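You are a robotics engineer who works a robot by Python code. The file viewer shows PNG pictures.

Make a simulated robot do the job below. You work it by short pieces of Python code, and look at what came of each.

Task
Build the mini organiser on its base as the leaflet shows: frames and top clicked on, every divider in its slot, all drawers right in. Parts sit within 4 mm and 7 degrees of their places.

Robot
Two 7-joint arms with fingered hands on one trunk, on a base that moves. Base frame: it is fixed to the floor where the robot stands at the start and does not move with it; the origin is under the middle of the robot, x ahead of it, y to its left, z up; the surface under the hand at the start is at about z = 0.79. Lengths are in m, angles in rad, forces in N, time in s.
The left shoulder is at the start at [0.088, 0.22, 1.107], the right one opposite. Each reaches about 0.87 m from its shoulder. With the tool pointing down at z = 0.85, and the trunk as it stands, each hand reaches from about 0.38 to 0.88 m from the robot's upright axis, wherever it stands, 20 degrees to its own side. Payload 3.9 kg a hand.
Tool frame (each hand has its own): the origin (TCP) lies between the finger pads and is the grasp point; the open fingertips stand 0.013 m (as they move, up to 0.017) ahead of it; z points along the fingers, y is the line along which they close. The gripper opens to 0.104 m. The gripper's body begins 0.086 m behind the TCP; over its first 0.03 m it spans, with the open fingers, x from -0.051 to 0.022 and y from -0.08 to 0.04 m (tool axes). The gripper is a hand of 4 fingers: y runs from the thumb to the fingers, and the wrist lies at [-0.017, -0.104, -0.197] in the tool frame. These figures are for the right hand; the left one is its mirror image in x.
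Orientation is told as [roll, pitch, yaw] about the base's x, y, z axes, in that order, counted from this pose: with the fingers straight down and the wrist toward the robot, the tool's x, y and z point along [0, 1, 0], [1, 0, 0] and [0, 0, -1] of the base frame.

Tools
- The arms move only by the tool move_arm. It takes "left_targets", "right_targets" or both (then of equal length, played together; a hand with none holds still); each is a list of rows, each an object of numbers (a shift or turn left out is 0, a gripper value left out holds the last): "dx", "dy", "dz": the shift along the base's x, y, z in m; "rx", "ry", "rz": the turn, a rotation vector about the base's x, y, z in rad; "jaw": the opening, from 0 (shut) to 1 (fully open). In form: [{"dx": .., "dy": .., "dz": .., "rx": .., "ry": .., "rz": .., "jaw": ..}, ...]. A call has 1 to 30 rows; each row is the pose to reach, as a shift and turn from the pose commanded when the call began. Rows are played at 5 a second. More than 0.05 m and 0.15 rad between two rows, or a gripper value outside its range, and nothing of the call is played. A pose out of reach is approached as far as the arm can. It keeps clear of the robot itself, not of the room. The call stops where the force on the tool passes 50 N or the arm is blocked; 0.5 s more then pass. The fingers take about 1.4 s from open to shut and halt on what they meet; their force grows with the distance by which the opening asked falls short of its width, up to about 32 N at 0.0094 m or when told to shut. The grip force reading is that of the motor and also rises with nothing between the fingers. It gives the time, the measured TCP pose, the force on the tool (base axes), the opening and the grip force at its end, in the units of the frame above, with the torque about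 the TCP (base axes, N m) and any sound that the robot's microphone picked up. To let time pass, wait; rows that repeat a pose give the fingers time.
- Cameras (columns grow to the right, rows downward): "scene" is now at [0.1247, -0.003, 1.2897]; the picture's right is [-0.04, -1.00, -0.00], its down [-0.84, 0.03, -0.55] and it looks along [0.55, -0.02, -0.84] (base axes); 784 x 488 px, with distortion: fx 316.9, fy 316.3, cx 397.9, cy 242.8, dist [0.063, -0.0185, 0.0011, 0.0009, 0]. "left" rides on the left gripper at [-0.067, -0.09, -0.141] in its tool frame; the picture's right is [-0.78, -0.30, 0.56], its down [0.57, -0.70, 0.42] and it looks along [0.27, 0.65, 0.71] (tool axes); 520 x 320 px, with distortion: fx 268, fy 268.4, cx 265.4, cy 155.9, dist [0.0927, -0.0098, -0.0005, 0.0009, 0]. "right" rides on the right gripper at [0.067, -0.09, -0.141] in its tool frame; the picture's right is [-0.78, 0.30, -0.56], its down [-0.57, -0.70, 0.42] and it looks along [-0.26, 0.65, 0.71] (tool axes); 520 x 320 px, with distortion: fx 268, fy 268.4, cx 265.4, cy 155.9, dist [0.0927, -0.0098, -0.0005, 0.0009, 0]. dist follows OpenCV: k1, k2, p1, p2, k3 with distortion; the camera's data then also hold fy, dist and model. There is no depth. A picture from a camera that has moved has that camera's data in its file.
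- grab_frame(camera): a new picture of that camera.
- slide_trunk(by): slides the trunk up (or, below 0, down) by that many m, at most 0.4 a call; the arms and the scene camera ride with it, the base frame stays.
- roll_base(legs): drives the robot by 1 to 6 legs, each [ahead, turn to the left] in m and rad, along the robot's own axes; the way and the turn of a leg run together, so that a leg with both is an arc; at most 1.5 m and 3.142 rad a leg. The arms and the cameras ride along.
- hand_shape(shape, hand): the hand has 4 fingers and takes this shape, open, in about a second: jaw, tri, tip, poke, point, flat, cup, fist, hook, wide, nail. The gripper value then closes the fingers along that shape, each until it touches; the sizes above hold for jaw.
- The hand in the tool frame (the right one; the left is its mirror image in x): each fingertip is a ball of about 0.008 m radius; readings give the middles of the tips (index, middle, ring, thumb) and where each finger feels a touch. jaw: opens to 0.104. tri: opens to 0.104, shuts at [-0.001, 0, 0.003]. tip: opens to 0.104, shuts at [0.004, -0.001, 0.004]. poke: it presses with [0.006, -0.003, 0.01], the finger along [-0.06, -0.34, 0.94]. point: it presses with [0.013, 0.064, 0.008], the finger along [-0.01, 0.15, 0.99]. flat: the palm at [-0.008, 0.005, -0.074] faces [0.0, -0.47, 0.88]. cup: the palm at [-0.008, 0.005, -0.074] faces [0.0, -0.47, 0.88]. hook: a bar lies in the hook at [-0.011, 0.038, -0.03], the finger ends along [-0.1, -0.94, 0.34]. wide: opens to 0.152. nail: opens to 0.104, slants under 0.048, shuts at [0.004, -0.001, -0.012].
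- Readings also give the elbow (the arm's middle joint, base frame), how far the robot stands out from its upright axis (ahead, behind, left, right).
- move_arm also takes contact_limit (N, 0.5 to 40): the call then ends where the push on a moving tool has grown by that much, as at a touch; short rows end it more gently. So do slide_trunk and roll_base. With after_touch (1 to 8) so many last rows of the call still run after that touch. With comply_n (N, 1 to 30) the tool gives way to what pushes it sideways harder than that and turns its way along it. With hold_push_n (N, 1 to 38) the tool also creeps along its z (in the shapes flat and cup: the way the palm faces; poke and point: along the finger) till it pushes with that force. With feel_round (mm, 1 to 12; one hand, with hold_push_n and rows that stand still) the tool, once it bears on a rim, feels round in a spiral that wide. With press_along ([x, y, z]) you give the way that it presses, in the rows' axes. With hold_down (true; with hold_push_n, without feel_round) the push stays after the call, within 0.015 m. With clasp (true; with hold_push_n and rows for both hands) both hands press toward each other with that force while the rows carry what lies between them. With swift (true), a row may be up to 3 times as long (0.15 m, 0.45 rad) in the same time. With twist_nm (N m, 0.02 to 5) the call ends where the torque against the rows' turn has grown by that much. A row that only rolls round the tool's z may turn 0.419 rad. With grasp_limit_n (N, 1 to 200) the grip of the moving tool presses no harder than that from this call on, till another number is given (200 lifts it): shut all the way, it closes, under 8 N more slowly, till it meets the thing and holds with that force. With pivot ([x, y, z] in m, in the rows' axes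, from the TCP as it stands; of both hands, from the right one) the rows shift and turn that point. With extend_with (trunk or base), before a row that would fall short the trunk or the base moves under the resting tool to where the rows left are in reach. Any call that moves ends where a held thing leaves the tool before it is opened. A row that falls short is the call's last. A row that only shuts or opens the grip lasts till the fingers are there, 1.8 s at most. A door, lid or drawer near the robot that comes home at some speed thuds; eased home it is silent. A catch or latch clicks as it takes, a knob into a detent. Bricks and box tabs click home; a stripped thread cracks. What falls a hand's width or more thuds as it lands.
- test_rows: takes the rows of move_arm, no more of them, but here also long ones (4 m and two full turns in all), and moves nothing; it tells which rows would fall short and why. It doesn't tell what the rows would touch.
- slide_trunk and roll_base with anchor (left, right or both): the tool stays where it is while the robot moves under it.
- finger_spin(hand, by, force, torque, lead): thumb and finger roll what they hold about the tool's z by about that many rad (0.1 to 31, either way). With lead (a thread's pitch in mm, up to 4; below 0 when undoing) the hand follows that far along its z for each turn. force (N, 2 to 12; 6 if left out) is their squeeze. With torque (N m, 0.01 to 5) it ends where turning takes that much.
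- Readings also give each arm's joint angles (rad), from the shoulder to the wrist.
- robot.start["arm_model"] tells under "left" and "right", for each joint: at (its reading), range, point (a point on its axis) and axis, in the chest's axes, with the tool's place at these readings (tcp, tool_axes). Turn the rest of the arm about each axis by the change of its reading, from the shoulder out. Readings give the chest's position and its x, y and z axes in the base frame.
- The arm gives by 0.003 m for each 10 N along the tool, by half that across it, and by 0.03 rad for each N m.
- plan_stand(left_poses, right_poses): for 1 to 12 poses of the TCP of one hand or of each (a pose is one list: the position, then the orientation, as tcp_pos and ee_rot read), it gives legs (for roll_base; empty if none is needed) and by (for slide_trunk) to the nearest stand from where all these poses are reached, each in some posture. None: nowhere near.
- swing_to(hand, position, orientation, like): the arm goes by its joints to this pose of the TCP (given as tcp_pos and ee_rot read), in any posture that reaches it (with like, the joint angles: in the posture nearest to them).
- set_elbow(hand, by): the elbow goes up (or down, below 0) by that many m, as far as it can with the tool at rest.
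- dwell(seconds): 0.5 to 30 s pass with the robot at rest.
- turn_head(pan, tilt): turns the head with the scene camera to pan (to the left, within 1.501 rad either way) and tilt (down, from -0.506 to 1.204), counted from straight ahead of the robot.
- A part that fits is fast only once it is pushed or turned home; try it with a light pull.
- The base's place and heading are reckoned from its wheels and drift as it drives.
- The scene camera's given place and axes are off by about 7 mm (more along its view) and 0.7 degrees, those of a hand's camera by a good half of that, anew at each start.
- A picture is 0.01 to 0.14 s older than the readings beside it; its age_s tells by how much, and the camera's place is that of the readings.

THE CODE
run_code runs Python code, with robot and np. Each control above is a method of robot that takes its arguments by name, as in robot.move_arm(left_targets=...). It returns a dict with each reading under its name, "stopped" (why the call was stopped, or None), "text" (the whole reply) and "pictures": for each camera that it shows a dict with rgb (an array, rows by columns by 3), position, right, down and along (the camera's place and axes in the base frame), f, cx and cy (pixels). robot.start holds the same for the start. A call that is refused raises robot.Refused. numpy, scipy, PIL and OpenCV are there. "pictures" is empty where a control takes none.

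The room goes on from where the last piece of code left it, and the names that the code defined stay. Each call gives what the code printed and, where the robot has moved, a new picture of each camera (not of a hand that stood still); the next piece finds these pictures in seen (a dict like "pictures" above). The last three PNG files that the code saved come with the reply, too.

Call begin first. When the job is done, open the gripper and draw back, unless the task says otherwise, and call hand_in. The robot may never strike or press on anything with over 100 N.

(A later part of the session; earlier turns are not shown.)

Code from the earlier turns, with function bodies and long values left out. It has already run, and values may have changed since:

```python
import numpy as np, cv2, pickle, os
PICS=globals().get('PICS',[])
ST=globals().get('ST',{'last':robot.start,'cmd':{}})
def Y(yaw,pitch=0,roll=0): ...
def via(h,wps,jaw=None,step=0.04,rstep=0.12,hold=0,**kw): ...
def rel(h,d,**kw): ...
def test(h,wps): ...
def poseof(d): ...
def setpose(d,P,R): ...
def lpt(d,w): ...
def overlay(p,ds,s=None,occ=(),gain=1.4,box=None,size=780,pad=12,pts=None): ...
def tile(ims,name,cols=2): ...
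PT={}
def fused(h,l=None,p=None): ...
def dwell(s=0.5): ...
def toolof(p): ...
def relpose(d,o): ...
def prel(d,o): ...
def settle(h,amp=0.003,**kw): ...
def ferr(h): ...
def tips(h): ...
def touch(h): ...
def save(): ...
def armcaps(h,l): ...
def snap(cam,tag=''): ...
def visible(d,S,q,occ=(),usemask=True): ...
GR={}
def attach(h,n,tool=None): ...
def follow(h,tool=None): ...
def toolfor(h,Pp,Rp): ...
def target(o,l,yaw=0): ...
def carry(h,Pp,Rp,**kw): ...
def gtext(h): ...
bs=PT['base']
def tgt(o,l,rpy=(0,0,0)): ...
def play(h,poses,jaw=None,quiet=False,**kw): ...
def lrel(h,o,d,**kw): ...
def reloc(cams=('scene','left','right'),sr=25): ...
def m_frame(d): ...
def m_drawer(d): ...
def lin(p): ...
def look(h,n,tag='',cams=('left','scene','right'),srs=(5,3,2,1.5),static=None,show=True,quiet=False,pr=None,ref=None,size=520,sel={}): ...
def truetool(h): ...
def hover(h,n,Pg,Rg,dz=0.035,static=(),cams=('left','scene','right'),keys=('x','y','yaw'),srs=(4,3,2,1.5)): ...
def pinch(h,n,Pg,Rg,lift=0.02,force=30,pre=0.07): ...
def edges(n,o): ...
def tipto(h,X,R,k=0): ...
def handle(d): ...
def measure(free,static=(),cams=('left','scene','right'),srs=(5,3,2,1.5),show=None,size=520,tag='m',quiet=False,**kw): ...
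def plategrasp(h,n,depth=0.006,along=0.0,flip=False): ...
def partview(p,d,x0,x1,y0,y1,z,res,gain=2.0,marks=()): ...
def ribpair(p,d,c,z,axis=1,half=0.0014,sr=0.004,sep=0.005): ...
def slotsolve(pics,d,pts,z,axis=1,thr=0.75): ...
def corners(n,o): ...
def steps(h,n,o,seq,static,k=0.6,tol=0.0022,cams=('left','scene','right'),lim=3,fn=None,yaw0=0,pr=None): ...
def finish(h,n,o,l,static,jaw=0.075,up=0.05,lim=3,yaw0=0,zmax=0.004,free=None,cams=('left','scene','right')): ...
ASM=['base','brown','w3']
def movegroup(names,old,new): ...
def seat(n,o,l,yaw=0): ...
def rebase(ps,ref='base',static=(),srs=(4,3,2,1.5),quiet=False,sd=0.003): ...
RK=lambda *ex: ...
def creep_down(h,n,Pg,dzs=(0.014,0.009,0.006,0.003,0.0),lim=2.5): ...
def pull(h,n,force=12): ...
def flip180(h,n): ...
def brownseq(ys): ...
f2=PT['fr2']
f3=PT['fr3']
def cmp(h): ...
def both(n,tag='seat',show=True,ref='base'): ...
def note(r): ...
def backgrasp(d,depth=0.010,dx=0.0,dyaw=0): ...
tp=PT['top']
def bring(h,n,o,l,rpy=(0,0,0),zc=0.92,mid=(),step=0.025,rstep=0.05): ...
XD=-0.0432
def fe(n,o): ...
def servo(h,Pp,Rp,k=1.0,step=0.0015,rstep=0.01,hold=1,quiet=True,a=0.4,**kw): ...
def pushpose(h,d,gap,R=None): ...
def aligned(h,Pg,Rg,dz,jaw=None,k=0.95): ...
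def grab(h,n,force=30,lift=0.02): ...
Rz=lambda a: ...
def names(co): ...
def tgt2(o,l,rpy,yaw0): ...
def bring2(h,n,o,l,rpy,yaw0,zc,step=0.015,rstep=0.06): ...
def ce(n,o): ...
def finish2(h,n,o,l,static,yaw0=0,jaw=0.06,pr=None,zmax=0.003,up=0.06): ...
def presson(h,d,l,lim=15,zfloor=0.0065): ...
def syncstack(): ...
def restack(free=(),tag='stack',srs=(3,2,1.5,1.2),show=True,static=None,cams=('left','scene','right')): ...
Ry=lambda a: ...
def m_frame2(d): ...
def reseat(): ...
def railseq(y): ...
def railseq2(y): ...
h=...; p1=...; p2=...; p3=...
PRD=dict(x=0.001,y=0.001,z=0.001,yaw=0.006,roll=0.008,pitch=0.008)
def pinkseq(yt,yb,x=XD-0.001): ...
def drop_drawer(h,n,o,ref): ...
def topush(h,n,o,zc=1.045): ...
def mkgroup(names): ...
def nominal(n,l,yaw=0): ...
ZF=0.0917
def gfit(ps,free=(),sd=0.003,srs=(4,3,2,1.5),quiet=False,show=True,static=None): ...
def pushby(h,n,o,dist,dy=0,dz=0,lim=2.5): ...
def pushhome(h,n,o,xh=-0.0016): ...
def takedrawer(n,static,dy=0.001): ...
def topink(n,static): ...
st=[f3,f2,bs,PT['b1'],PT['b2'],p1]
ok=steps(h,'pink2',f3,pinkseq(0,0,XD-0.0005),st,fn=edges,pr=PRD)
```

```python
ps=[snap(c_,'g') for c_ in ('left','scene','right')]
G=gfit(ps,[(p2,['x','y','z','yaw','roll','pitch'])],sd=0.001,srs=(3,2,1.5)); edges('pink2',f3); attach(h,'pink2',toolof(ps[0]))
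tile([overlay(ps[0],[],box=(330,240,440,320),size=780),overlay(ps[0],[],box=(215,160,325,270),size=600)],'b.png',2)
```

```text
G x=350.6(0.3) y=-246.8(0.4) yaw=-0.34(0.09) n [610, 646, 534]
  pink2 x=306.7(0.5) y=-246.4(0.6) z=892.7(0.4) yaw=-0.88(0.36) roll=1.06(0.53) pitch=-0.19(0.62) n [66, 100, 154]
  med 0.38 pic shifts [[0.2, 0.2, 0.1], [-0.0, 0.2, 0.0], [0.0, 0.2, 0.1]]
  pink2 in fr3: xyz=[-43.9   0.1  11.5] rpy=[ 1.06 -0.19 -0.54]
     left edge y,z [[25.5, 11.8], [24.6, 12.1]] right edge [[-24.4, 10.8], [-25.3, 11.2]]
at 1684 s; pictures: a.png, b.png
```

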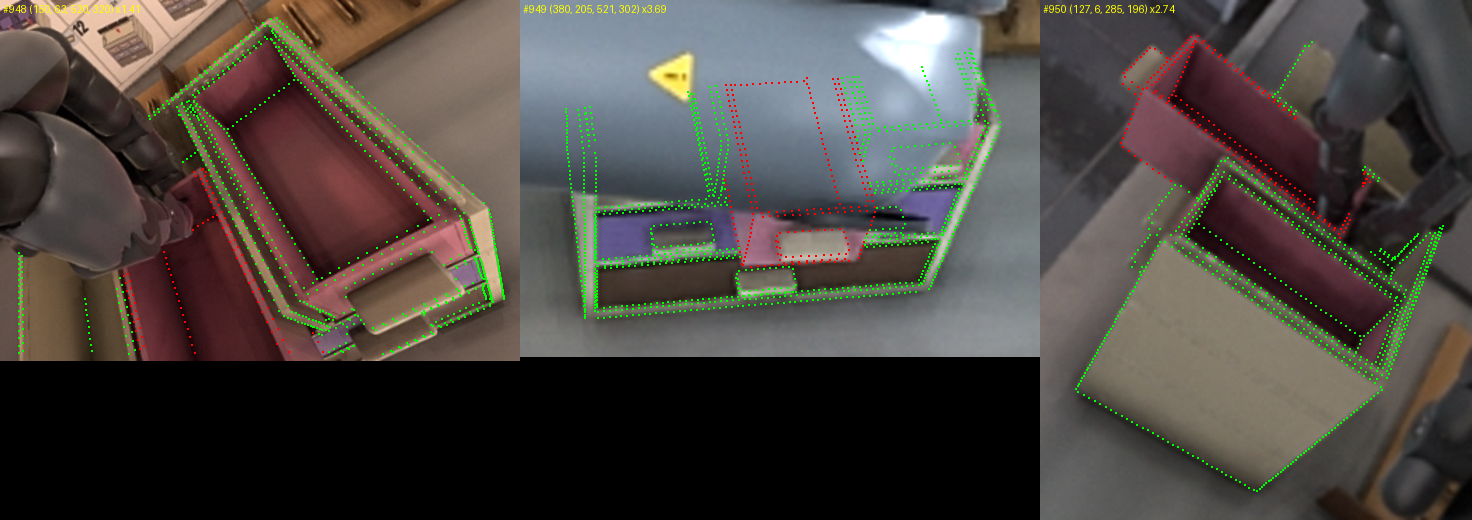

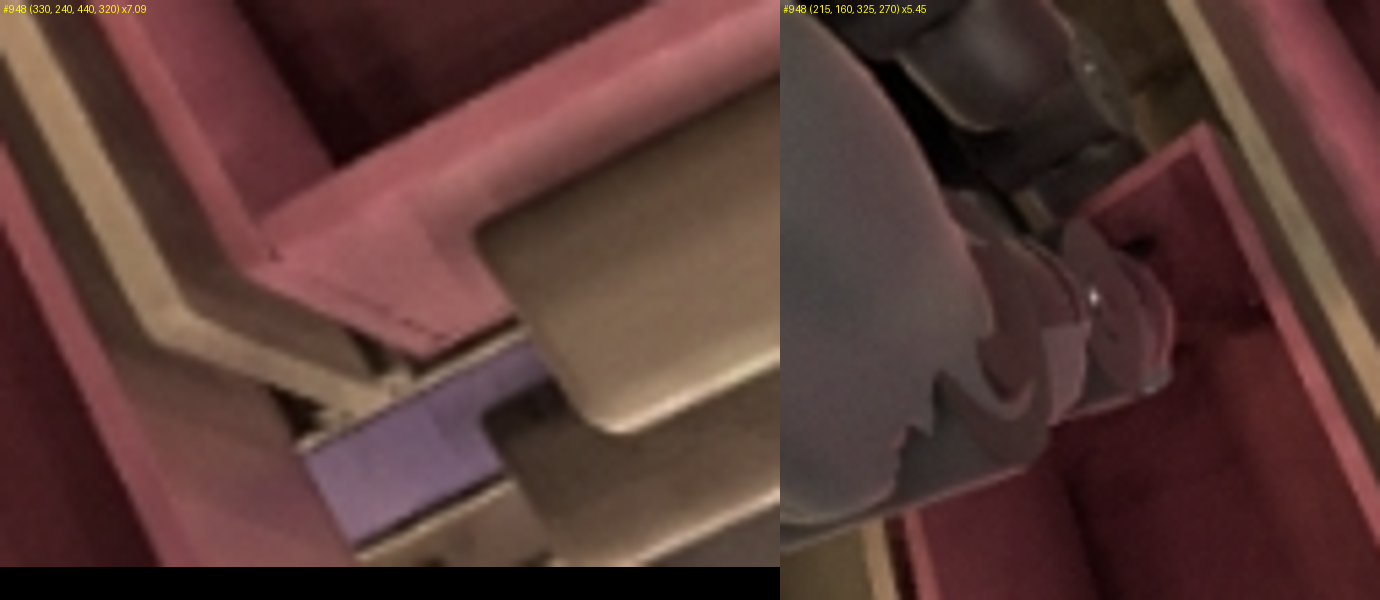

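```python
ok=steps(h,'pink2',f3,[((XD-0.0005,-0.0006,0.0128),(0,0,0.2)),((XD-0.0005,-0.0006,0.0105),(0,0,0.1)),((XD-0.0005,-0.0004,0.0087),(0,0,0))],st,fn=edges,pr=PRD); print(ok,gtext(h)); cmp(h)
```

```text
pink2 in fr3: xyz=[-43.6  -0.   11. ] rpy=[-0.16 -0.16  0.08]
     left edge y,z [[24.9, 10.8], [25.0, 11.1]] right edge [[-25.0, 11.0], [-24.9, 11.3]]
     slip in hand z [1.7 1.4] F [-0.1, 0.2, -1.7] T [-0.02, -0.01, 0.0]
  pink2 in fr3: xyz=[-43.2  -0.2   9.3] rpy=[-0.34 -0.38  0.2 ]
     left edge y,z [[24.5, 8.8], [24.9, 9.5]] right edge [[-25.4, 9.1], [-25.0, 9.8]]
     slip in hand z [0.4 0.2] F [0.4, 0.1, -0.4] T [-0.01, -0.03, 0.02]
  pink2 in fr3: xyz=[-43.4  -0.5   8.3] rpy=[-0.12 -0.07 -0.15]
     left edge y,z [[24.6, 8.2], [24.3, 8.4]] right edge [[-25.3, 8.3], [-25.6, 8.5]]
     slip in hand z [0.4 0.1] F [0.4, 0.3, 0.0] T [0.05, -0.02, -0.02]
True left_finger_gap: 0.0 | left_grip_force: 30.2 | left_fingertips: [[-0.0068, 0.0062, 0.0018], [0.0112, 0.0059, 0.0026], [0.0301, -0.0043, -0.0648], [0.0005, -0.0057, 0.0022]] | left_touch: [[-0.0073, 0.0008, 0.0038], [0.0115, 0.001, 0.0026], -, [0.0014, -0.0011, 0.0038]]
  true-cmd [ 5.4 -7.1 -1. ] [-0.01 -1.51 -0.29]  fused-cmd [ 5.9 -6.5 -0.8] [ 0.03 -1.54 -0.28]  inhand [ -1.5 -52.2  29.3] [-0.87  2.36  1.18]
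at 1686 s; pictures: scene, a.png
```

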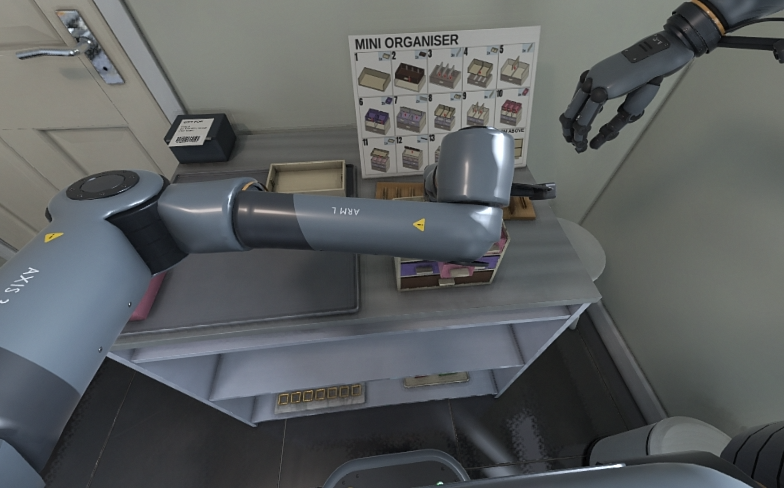

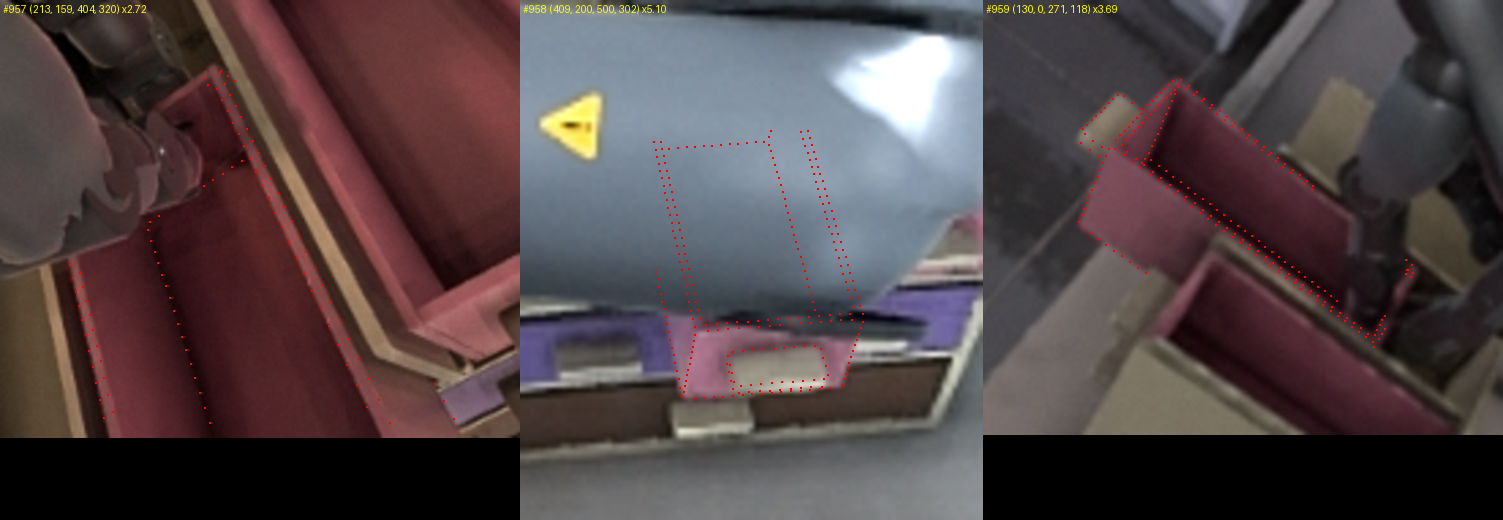

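```python
print('tool z now',fused(h)[0][2],'at stop',toolof([p for p in PICS if p['id']==948][0])[0][2])
r=rel(h,(0,0,-0.004),step=0.001,contact_limit=2.5,hold=1); print(fused(h)[0][2]); follow(h)
ps=[snap(c_,'g') for c_ in ('left','scene','right')]
G=gfit(ps,[(p2,['x','y','z','yaw','roll','pitch'])],sd=0.001,srs=(4,3,2,1.5)); edges('pink2',f3); attach(h,'pink2',toolof(ps[0])); cmp(h)
tile([overlay(ps[0],[],box=(330,240,440,320),size=780),overlay(ps[0],[p2],box=(215,160,325,270),size=600)],'b.png',2)
```

```text
tool z now 0.9212214405583511 at stop 0.9225941980916237
  STOP stopped in row 5 (left hand): the force on the tool changed by as much as was asked; the comman
left t=1688 P=[ 0.3594 -0.249   0.9188] rpy=[ 0.9 -2.5 -1.7] err=[ 6.7 -8.6  0.3] rerr=[ 0.1 -1.6 -0.2] F=[-0.5, 0.8, 0.8] T=[-0.03, -0.01, 0.02] gap=0.0 grip=30.4
0.9185388071932934
  G x=350.5(0.3) y=-247.2(0.4) yaw=-0.29(0.09) n [600, 643, 523]
  pink2 x=306.6(0.5) y=-247.7(0.5) z=887.7(0.5) yaw=0.01(0.38) roll=-0.38(0.50) pitch=0.93(0.63) n [68, 104, 147]
  med 0.38 pic shifts [[-0.1, 0.3, 0.2], [0.0, 0.3, 0.0], [-0.1, 0.3, 0.1]]
  pink2 in fr3: xyz=[-43.8  -0.7   6.5] rpy=[-0.38  0.93  0.29]
     left edge y,z [[24.0, 7.2], [24.5, 5.5]] right edge [[-25.9, 7.5], [-25.4, 5.9]]
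  true-cmd [ 5.3 -7.2  0.2] [-0.04 -1.49 -0.28]  fused-cmd [ 6.2 -7.1  0. ] [-0.01 -1.54 -0.24]  inhand [ -2.  -52.6  28.8] [-1.08  3.34  1.66]
at 1688 s; pictures: scene, a.png, b.png
```

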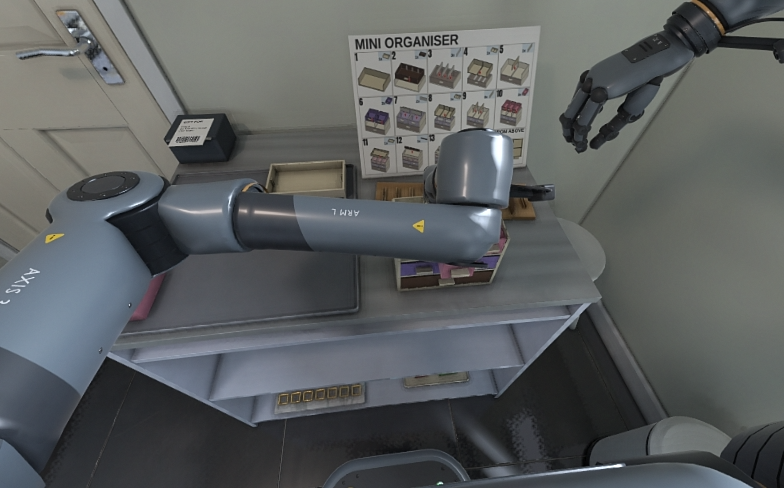

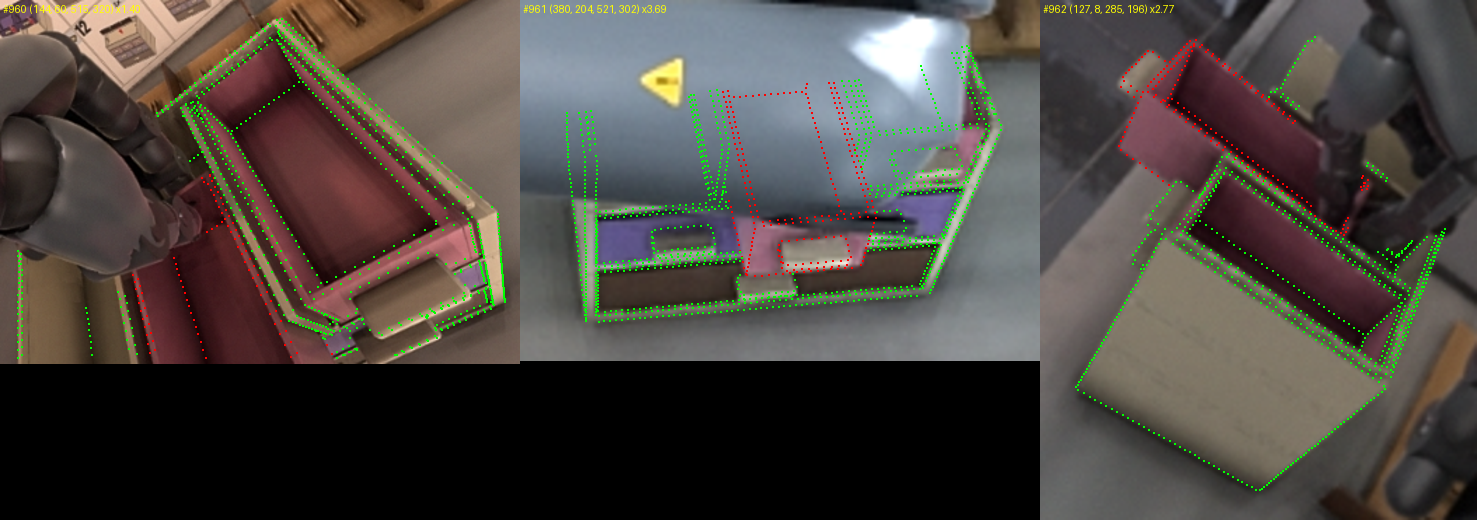

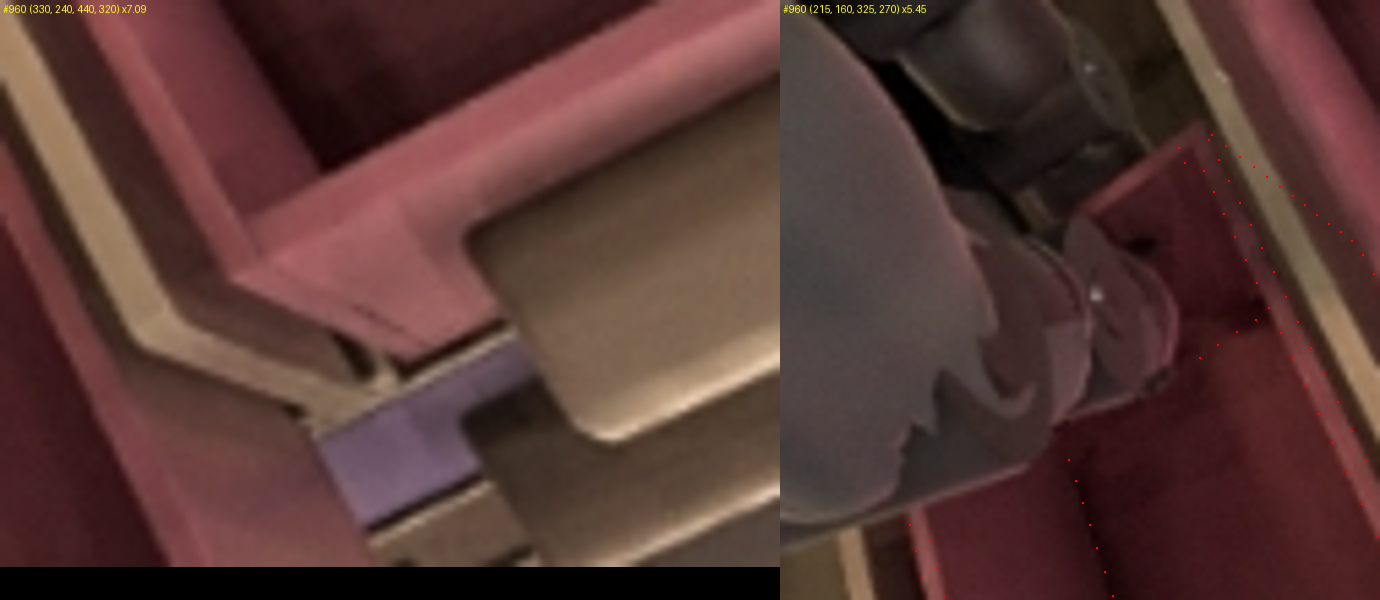

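```python
def drop_drawer(h,n,o,ref=None):
    d=PT[n]; z=relpose(d,o)[0][2]; fl=o['f']
    if z-fl>0.0003: r=lrel(h,o,(0.001,0,-(z-fl+0.0003)),step=0.001,contact_limit=3,hold=1,quiet=True)
    rel(h,(0,0,0),jaw=0.05,hold=3,quiet=True); GR.pop(h); print(gtext(h))
    r=rel(h,(0.002,0,0.016),step=0.002,contact_limit=3,quiet=True); rel(h,(0,0,0.05),step=0.01,hold=1,quiet=True); dwell()
    d['z']=o['z']+fl; d['roll']=d['pitch']=0
    ps=[snap(c,n+' down') for c in ('left','scene','right')]
    gfit(ps,[(d,['x','y','z','yaw','roll','pitch'])],sd=0.002)
    tile([overlay(p,[d],occ=PT.values(),size=520) for p in ps],'b.png',3)
    l=relpose(d,o)[0]; return abs(l[2]-fl)<0.0015 and abs(d['roll'])<0.035 and abs(d['pitch'])<0.03
if drop_drawer(h,'pink2',f3):
    ASM.append('pink2'); save()
    if topush(h,'pink2',f3): print(pushhome(h,'pink2',f3))
```

```text
left_finger_gap: 0.0055 | left_grip_force: 0.1 | left_fingertips: [[-0.0073, 0.0104, 0.004], [0.0105, 0.0092, 0.0037], [0.0301, -0.0072, -0.0547], [0.0006, -0.0106, 0.0025]]
  G x=350.4(0.3) y=-246.8(0.3) yaw=-0.30(0.10) n [631, 1041, 649]
  pink2 x=307.3(0.4) y=-247.8(0.5) z=889.2(0.4) yaw=-0.47(0.32) roll=-0.83(0.56) pitch=-0.36(0.51) n [98, 230, 200]
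  med 0.37 pic shifts [[-0.1, -0.2, -0.1], [-0.1, 0.3, 0.1], [-0.0, 0.1, 0.1]]
  pink2 in fr3: xyz=[-43.1  -1.3   8. ] rpy=[-0.83 -0.36 -0.17]
mid tip rel handle [-24.5  -7.3   1.7]
to go 41.5 [-13.9   0.   -1.7]
  pink2 in fr3: xyz=[-12.2  -0.4   7.3] rpy=[0.   0.   0.29]
  stack 0.351 -0.2471 -0.3  mid tip rel handle [-7.2 -0.4 -1.1] [0.4, 0.1, -0.3] []
  pink2 in fr3: xyz=[-0.9  0.2  7.3] rpy=[0.  0.  0.5]
  stack 0.3509 -0.247 -0.33  mid tip rel handle [-7.7 -0.  -1.9] [-2.7, 0.5, -0.7] []
  G x=351.0(0.3) y=-247.0(0.3) yaw=-0.29(0.11) n [841, 618, 655]
  pink2 x=349.2(0.4) y=-246.3(0.3) yaw=0.20(0.28) n [199, 74, 189]
  med 0.4 pic shifts [[0.1, -0.4, 0.2], [-0.1, 0.1, 0.1], [0.1, 0.4, 0.2]]
  pink2 in fr3: xyz=[-1.8  0.7  7.3] rpy=[0.   0.   0.48]
True
at 1719 s; pictures: scene, left, b.png, a.png
```

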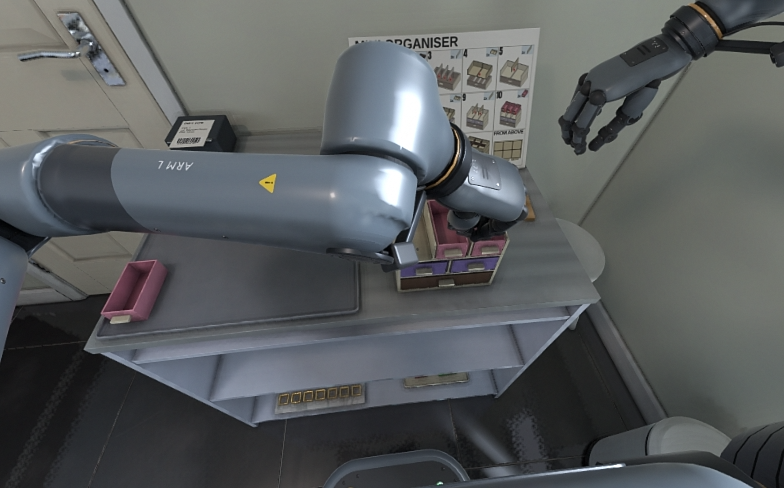

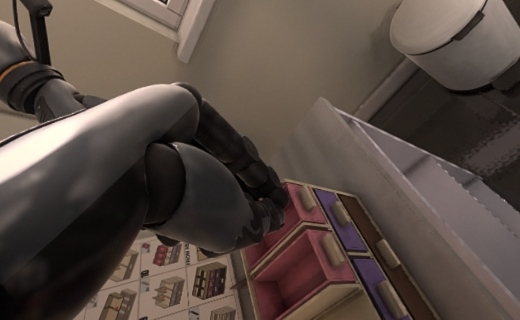

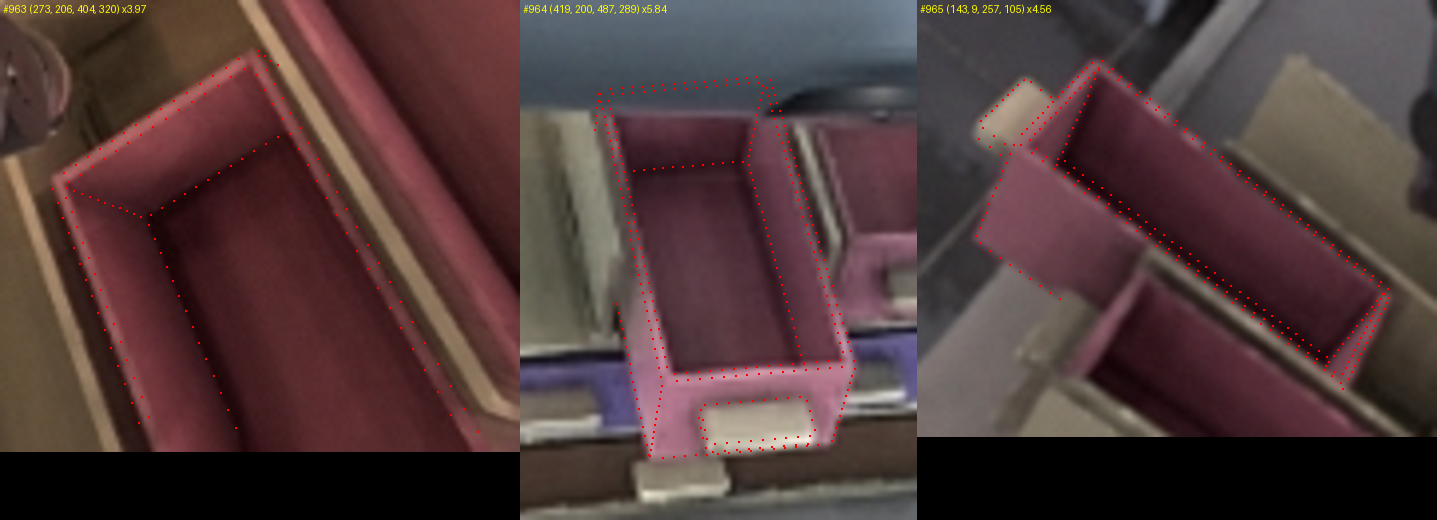

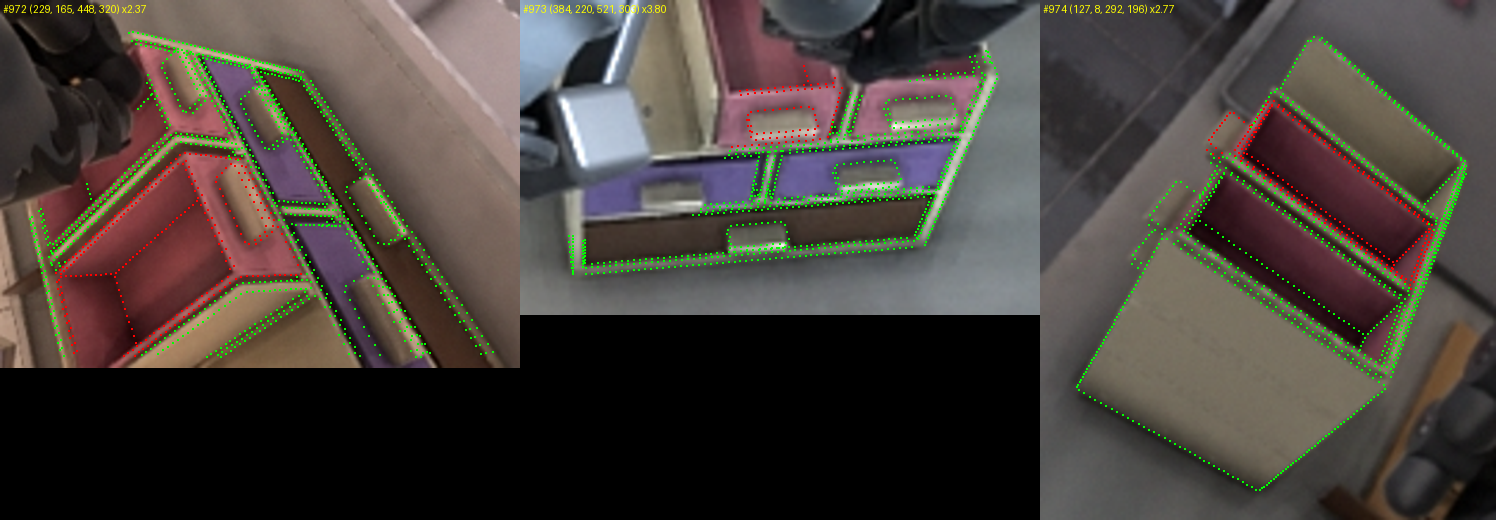

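```python
nominal('pink2',(-0.0016,0,ZF+0.0073)); save()
st=[f3,f2,bs,PT['b1'],PT['b2'],p1,p2]
if topink('pink3',[tp,f3,f2,bs]) and takedrawer('pink3',[tp,f3,f2,bs],dy=-0.0005):
    if bring(h,'pink3',f3,(XD-0.004,0.058+0.006,0.07),zc=0.96):
        ps=look(h,'pink3',static=st,ref=f3); edges('pink3',f3); cmp(h)
        ok=steps(h,'pink3',f3,[((XD,0.0578,z),(0,0,0)) for z in (0.063,0.058,0.054)],st,fn=fe,pr=PRD)
```

```text
ferr [ 5.35 -7.75  0.81 -0.29 -1.45 -0.31]
  pink3 x=340.4(0.5) y=309.6(0.4) yaw=-0.12(0.34) n [96, 242, 13]
  med 0.3 pic shifts [[-0.3, 0.3, -0.1], [0.0, 0.2, 0.2], [0.1, 0.5, 0.2]]
tips in part [[69.0, -14.5, 60.7], [69.5, 3.5, 61.3], [47.6, 23.2, 118.3], [42.9, -7.0, 60.8]]
offset [ 4.8 -7.7  1.1]
0.018 idx [62.7 -8.6 47.2] mid [63.2  9.3 47.9] thumb [36.6 -1.2 47.4] [-0.7, -1.4, 0.4] []
0.012 idx [63.3 -7.7 42. ] mid [63.8 10.2 42.7] thumb [37.2 -0.3 42.1] [0.9, -0.8, -0.5] []
0.006 idx [62.6 -8.8 35.1] mid [63.   9.1 35.7] thumb [36.4 -1.4 35.2] [-0.8, 0.1, -0.7] []
0.0 idx [63.6 -8.9 29.4] mid [64.1  9.  30.1] thumb [37.5 -1.5 29.6] [-0.3, -0.7, -0.4] []
left_finger_gap: 0.0 | left_grip_force: 30.4 | left_fingertips: [[-0.0064, 0.0068, 0.0042], [0.0117, 0.0061, 0.0033], [0.0301, -0.0064, -0.0612], [0.0003, -0.0067, 0.0023]] | left_touch: [[-0.0087, 0.0017, 0.0031], [0.0112, 0.0011, 0.0039], -, [0.0005, -0.0011, 0.0022]]
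left t=1740 P=[0.3931 0.3073 0.8445] rpy=[-0.2 -1.4 -0.1] err=[ 7.1 -9.   0.6] rerr=[-0.2 -1.4  0. ] F=[0.4, -0.6, -0.3] T=[0.01, 0.0, -0.01] gap=0.0 grip=30.4
left_finger_gap: 0.0 | left_grip_force: 30.1 | left_fingertips: [[-0.007, 0.0063, 0.0025], [0.0117, 0.0061, 0.0033], [0.0297, -0.0054, -0.0644], [0.0003, -0.0067, 0.0023]] | left_touch: [[-0.008, 0.0019, 0.0034], [0.0111, 0.0014, 0.0028], -, [0.0013, -0.0011, 0.0009]]
  pink3 x=341.2(0.7) y=306.4(0.6) z=814.6(0.7) yaw=3.48(0.32) roll=0.99(0.31) pitch=1.05(0.62) n [92, 223, 4]
  med 0.28 pic shifts [[-0.2, 0.1, -0.1], [0.0, 0.2, 0.1], [0.0, 0.5, 0.2]]
  pink3 in fr3: xyz=[-12.5 553.4 -66.6] rpy=[0.99 1.05 3.76]
  true-cmd [ 5.4 -7.8  0.8] [-0.2  -1.43 -0.04]  fused-cmd [ 6.2 -8.4  1. ] [-0.21 -1.44 -0.  ]  inhand [ -2.  -50.9  28.9] [1.28 2.47 3.65]
[[56.3 -8.5 29.2]
 [57.3 10.1 28. ]
 [44.1 30.3 94.7]
 [43.8 -0.5 28.6]]
left t=1748 P=[ 0.3604 -0.1913  0.9808] rpy=[-1.3 -4.1 -4. ] err=[ 6.6 -7.7 -1.5] rerr=[-0.2 -1.5 -0.1] F=[-0.2, -0.2, 0.7] T=[-0.01, -0.01, 0.0] gap=0.0 grip=30.1
left_finger_gap: 0.0 | left_grip_force: 30.5 | left_fingertips: [[-0.0073, 0.0057, 0.0029], [0.0111, 0.0049, 0.004], [0.0298, -0.0045, -0.0638], [-0.0004, -0.0071, 0.002]] | left_touch: [[-0.0069, 0.0015, 0.003], [0.0109, -0.0001, 0.0034], -, [-0.0005, -0.0003, 0.0025]]
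  pink3 x=310.2(0.6) y=-191.2(0.2) z=950.5(0.4) yaw=0.11(0.22) roll=-1.41(0.31) pitch=-0.75(0.52) n [89, 183, 71]
  med 0.38 pic shifts [[0.5, 0.4, 0.7], [-0.1, 0.1, 0.1], [-0.1, 0.4, 0.1]]
  pink3 in fr3: xyz=[-41.   55.7  69.3] rpy=[-1.41 -0.75  0.4 ]
     left edge y,z [[80.3, 68.0], [81.0, 69.4]] right edge [[30.4, 69.3], [31.1, 70.6]]
  true-cmd [ 6.4 -7.  -0.8] [-0.2  -1.52 -0.16]  fused-cmd [ 6.3 -6.3 -0.2] [-0.21 -1.56 -0.16]  inhand [ -3.6 -51.9  27.4] [0.1  3.23 4.23]
  pink3 in fr3: xyz=[-42.5  58.4  63.7] rpy=[ 0.25 -0.42 -0.38]
     left edge y,z [[83.7, 63.4], [83.0, 64.1]] right edge [[33.8, 63.2], [33.1, 63.9]]
  true-cmd [ 6.6 -6.   0.3] [-0.02 -1.84 -0.29]  fused-cmd [ 5.6 -5.3  1.2] [ 0.04 -1.77 -0.28]  inhand [ -3.2 -52.6  26.9] [0.18 3.35 4.03]
     slip in hand z [-0.6 -0.4] F [0.2, -1.0, -1.1] T [-0.01, 0.02, 0.01]
  pink3 in fr3: xyz=[-42.5  57.   58.1] rpy=[ 0.24 -0.38 -0.47]
     left edge y,z [[82.4, 57.8], [81.5, 58.5]] right edge [[32.5, 57.6], [31.6, 58.3]]
  true-cmd [ 6.1 -7.2  0. ] [ 0.07 -1.88 -0.59]  fused-cmd [ 6.  -6.2  0.9] [ 0.1  -1.88 -0.56]  inhand [ -3.2 -52.3  26.7] [0.23 3.34 3.96]
     slip in hand z [-0.2 -0.2] F [0.0, -0.6, -0.6] T [-0.01, 0.03, -0.01]
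  pink3 in fr3: xyz=[-42.2  56.4  53.7] rpy=[-0.04 -0.14 -0.08]
     left edge y,z [[81.4, 53.6], [81.3, 53.8]] right edge [[31.5, 53.6], [31.4, 53.9]]
  true-cmd [ 6.9 -7.8 -0.5] [-0.12 -1.72 -0.44]  fused-cmd [ 7.3 -7.1  0.7] [-0.11 -1.75 -0.35]  inhand [ -3.3 -52.2  26.5] [0.27 3.27 3.97]
     slip in hand z [-0.1 -0.3] F [-0.6, 0.2, 0.4] T [0.01, 0.02, 0.02]
at 1755 s; pictures: scene, left, a.png
```

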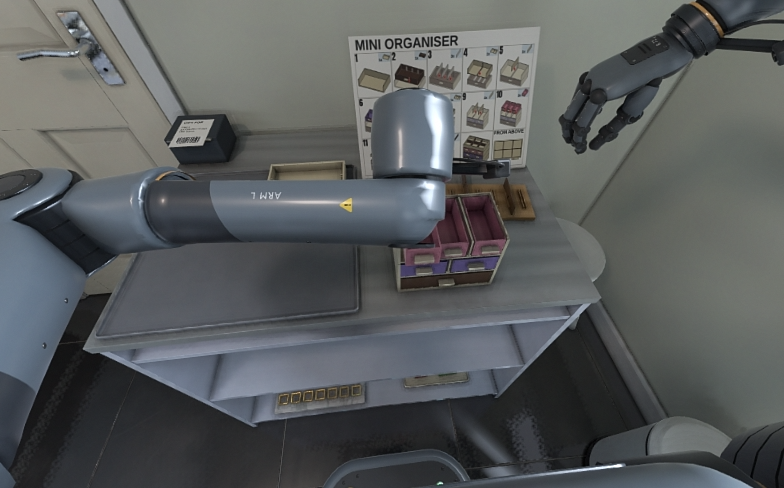

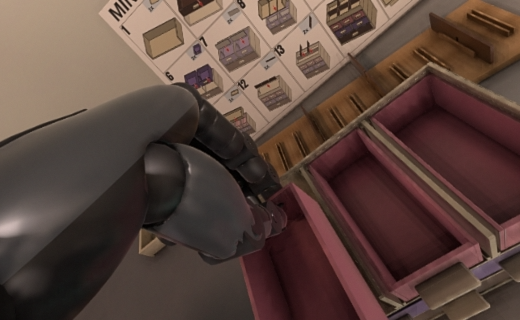

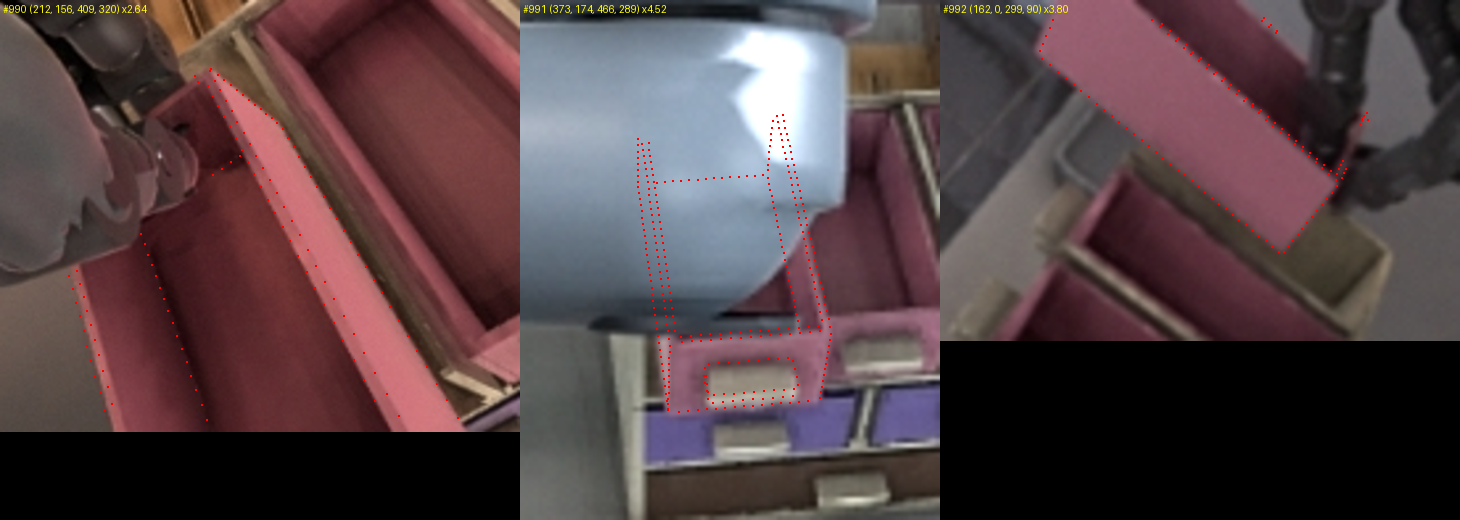

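```python
import inspect
h='left'
sq=pinkseq(0.0580,0.0593,XD-0.0005)
ok=steps(h,'pink3',f3,sq[:4],st,fn=edges,pr=PRD); print(ok)
```

```text
pink3 in fr3: xyz=[-43.  57.  50.] rpy=[ 0.02 -0.26 -0.12]
     left edge y,z [[82.0, 49.8], [81.8, 50.2]] right edge [[32.1, 49.7], [31.9, 50.2]]
     slip in hand z [ 0.  -0.2] F [0.9, -0.1, -0.3] T [0.02, 0.0, 0.0]
  pink3 in fr3: xyz=[-43.9  57.2  45.6] rpy=[0.29 0.23 0.33]
     left edge y,z [[81.8, 45.9], [82.4, 45.5]] right edge [[31.9, 45.7], [32.5, 45.2]]
     slip in hand z [0.2 0.2] F [0.3, 0.7, 0.4] T [0.0, -0.01, 0.02]
  pink3 in fr3: xyz=[-44.7  58.3  40.6] rpy=[0.12 0.17 0.  ]
     left edge y,z [[83.3, 40.8], [83.3, 40.5]] right edge [[33.4, 40.7], [33.4, 40.4]]
     slip in hand z [0.3 0.2] F [0.4, -0.4, 0.5] T [-0.01, -0.02, 0.02]
  pink3 in fr3: xyz=[-45.1  57.8  33.5] rpy=[0.13 0.05 0.01]
     left edge y,z [[82.7, 33.6], [82.7, 33.5]] right edge [[32.8, 33.5], [32.8, 33.4]]
     slip in hand z [-0.2 -0.3] F [0.7, 0.5, 0.2] T [-0.01, 0.01, 0.01]
True
at 1761 s; pictures: scene, left, a.png
```

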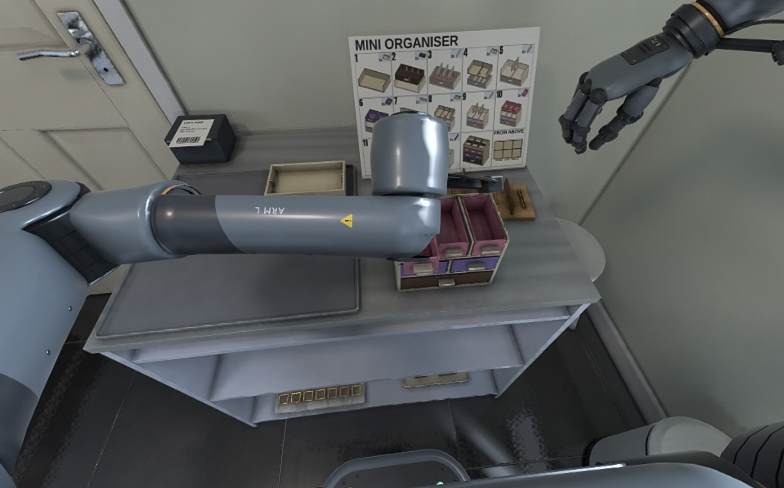

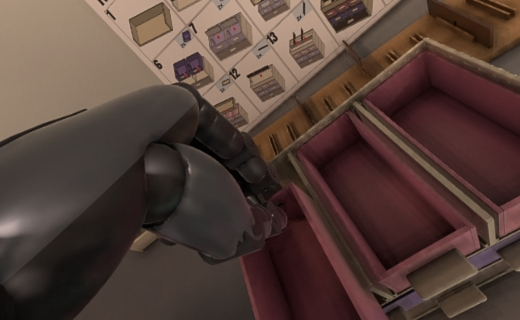

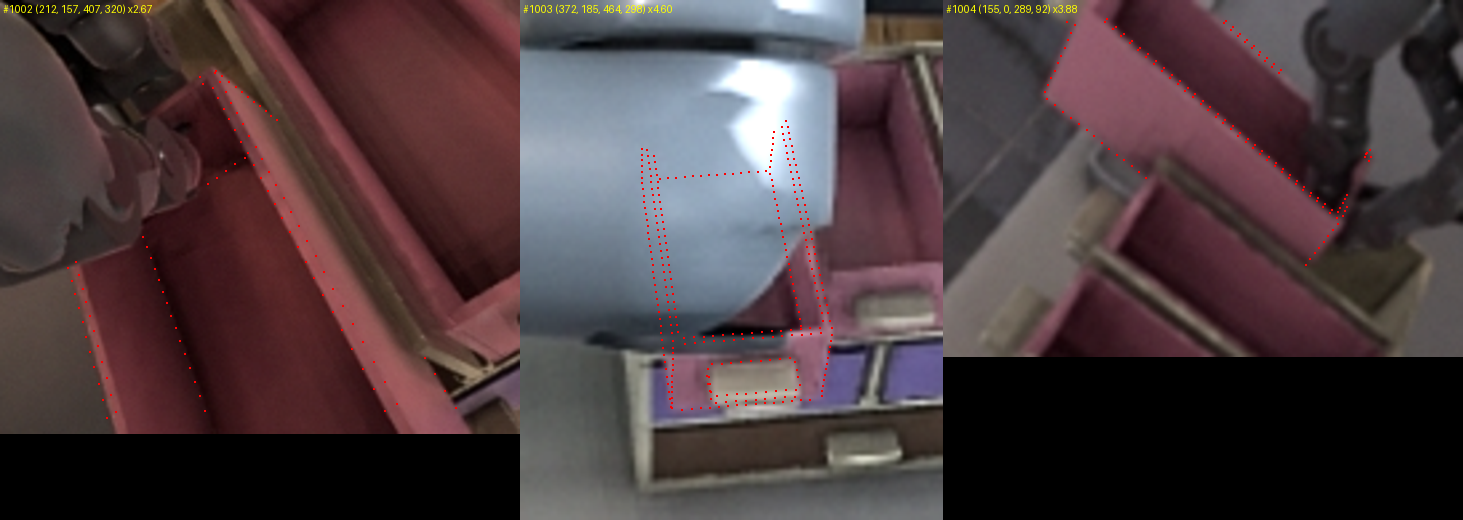

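```python
ok=steps(h,'pink3',f3,sq[4:],st,fn=edges,pr=PRD); print(ok)
```

```text
pink3 in fr3: xyz=[-44.6  58.4  25. ] rpy=[-0.01  0.11  0.01]
     left edge y,z [[83.3, 25.1], [83.3, 24.9]] right edge [[33.4, 25.1], [33.4, 24.9]]
     slip in hand z [0.9 0.8] F [-0.6, -0.1, 0.3] T [-0.01, -0.02, 0.01]
  pink3 in fr3: xyz=[-43.2  58.5  18.2] rpy=[0.03 0.01 0.02]
     left edge y,z [[83.4, 18.2], [83.5, 18.2]] right edge [[33.5, 18.2], [33.6, 18.2]]
     slip in hand z [-0.2 -0.2] F [0.0, 0.0, -0.9] T [0.01, -0.02, 0.0]
  pink3 in fr3: xyz=[-43.8  59.6  15.5] rpy=[ 0.11 -0.    0.05]
     left edge y,z [[84.5, 15.6], [84.6, 15.6]] right edge [[34.6, 15.5], [34.7, 15.5]]
     slip in hand z [-0.5 -0.6] F [-0.1, -1.5, -0.5] T [0.0, -0.04, -0.01]
  pink3 in fr3: xyz=[-44.   59.7  10.5] rpy=[ 0.27 -0.02  0.16]
     left edge y,z [[84.5, 10.6], [84.8, 10.7]] right edge [[34.6, 10.4], [34.9, 10.4]]
     slip in hand z [ 0.1 -0. ] F [0.5, 0.4, -0.9] T [0.01, 0.0, -0.01]
  pink3 in fr3: xyz=[-43.4  58.9   8.7] rpy=[-0.23 -0.07  0.26]
     left edge y,z [[83.7, 8.5], [84.1, 8.7]] right edge [[33.8, 8.7], [34.2, 8.9]]
     slip in hand z [0.3 0.2] F [0.9, 1.5, 0.3] T [0.02, 0.0, 0.01]
True
at 1768 s; pictures: scene, left, a.png
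```

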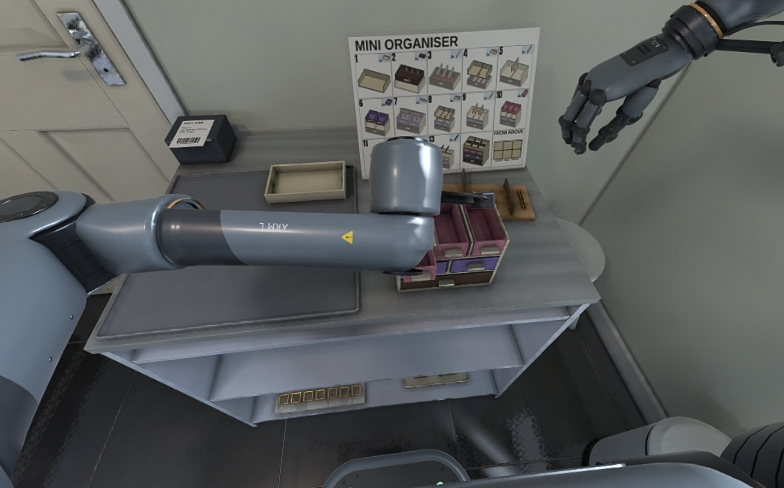

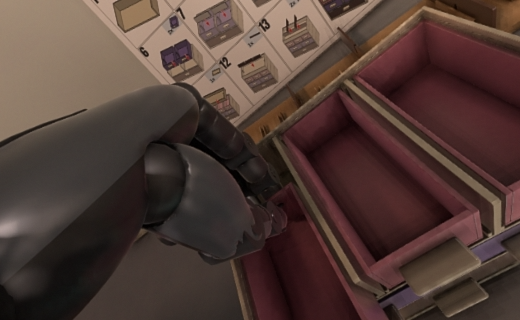

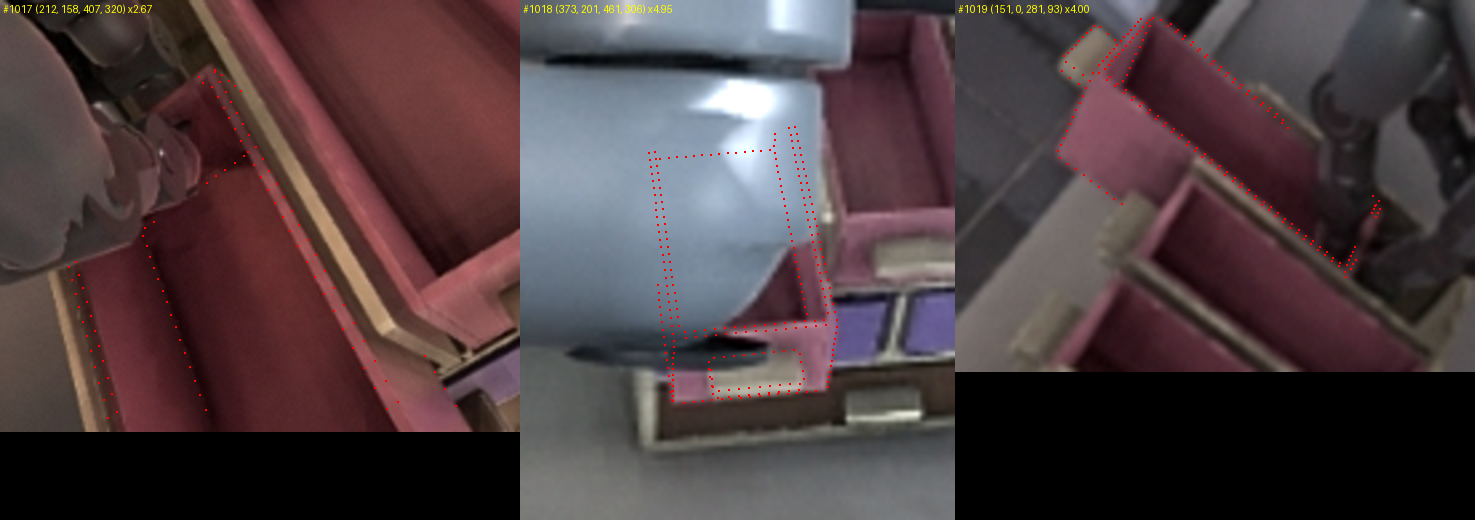

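```python
ok=drop_drawer(h,'pink3',f3); print(ok)
```

```text
left_finger_gap: 0.0069 | left_grip_force: 0.0 | left_fingertips: [[-0.0078, 0.0083, 0.0036], [0.0114, 0.0081, 0.0025], [0.0298, -0.0045, -0.0638], [0.0, -0.0101, 0.0014]]
  G x=350.0(0.3) y=-246.9(0.3) yaw=-0.19(0.09) n [788, 1378, 780]
  pink3 x=309.2(0.8) y=-186.7(0.7) z=888.4(0.8) yaw=-4.30(0.51) roll=-0.36(1.08) pitch=2.63(0.89) n [29, 192, 62]
  med 0.42 pic shifts [[0.5, 0.2, 0.6], [-0.1, 0.4, 0.1], [0.1, 0.0, 0.1]]
  pink3 in fr3: xyz=[-41.1  60.1   7.2] rpy=[-0.36  2.63 -4.11]
False
at 1774 s; pictures: scene, left, a.png, b.png
```

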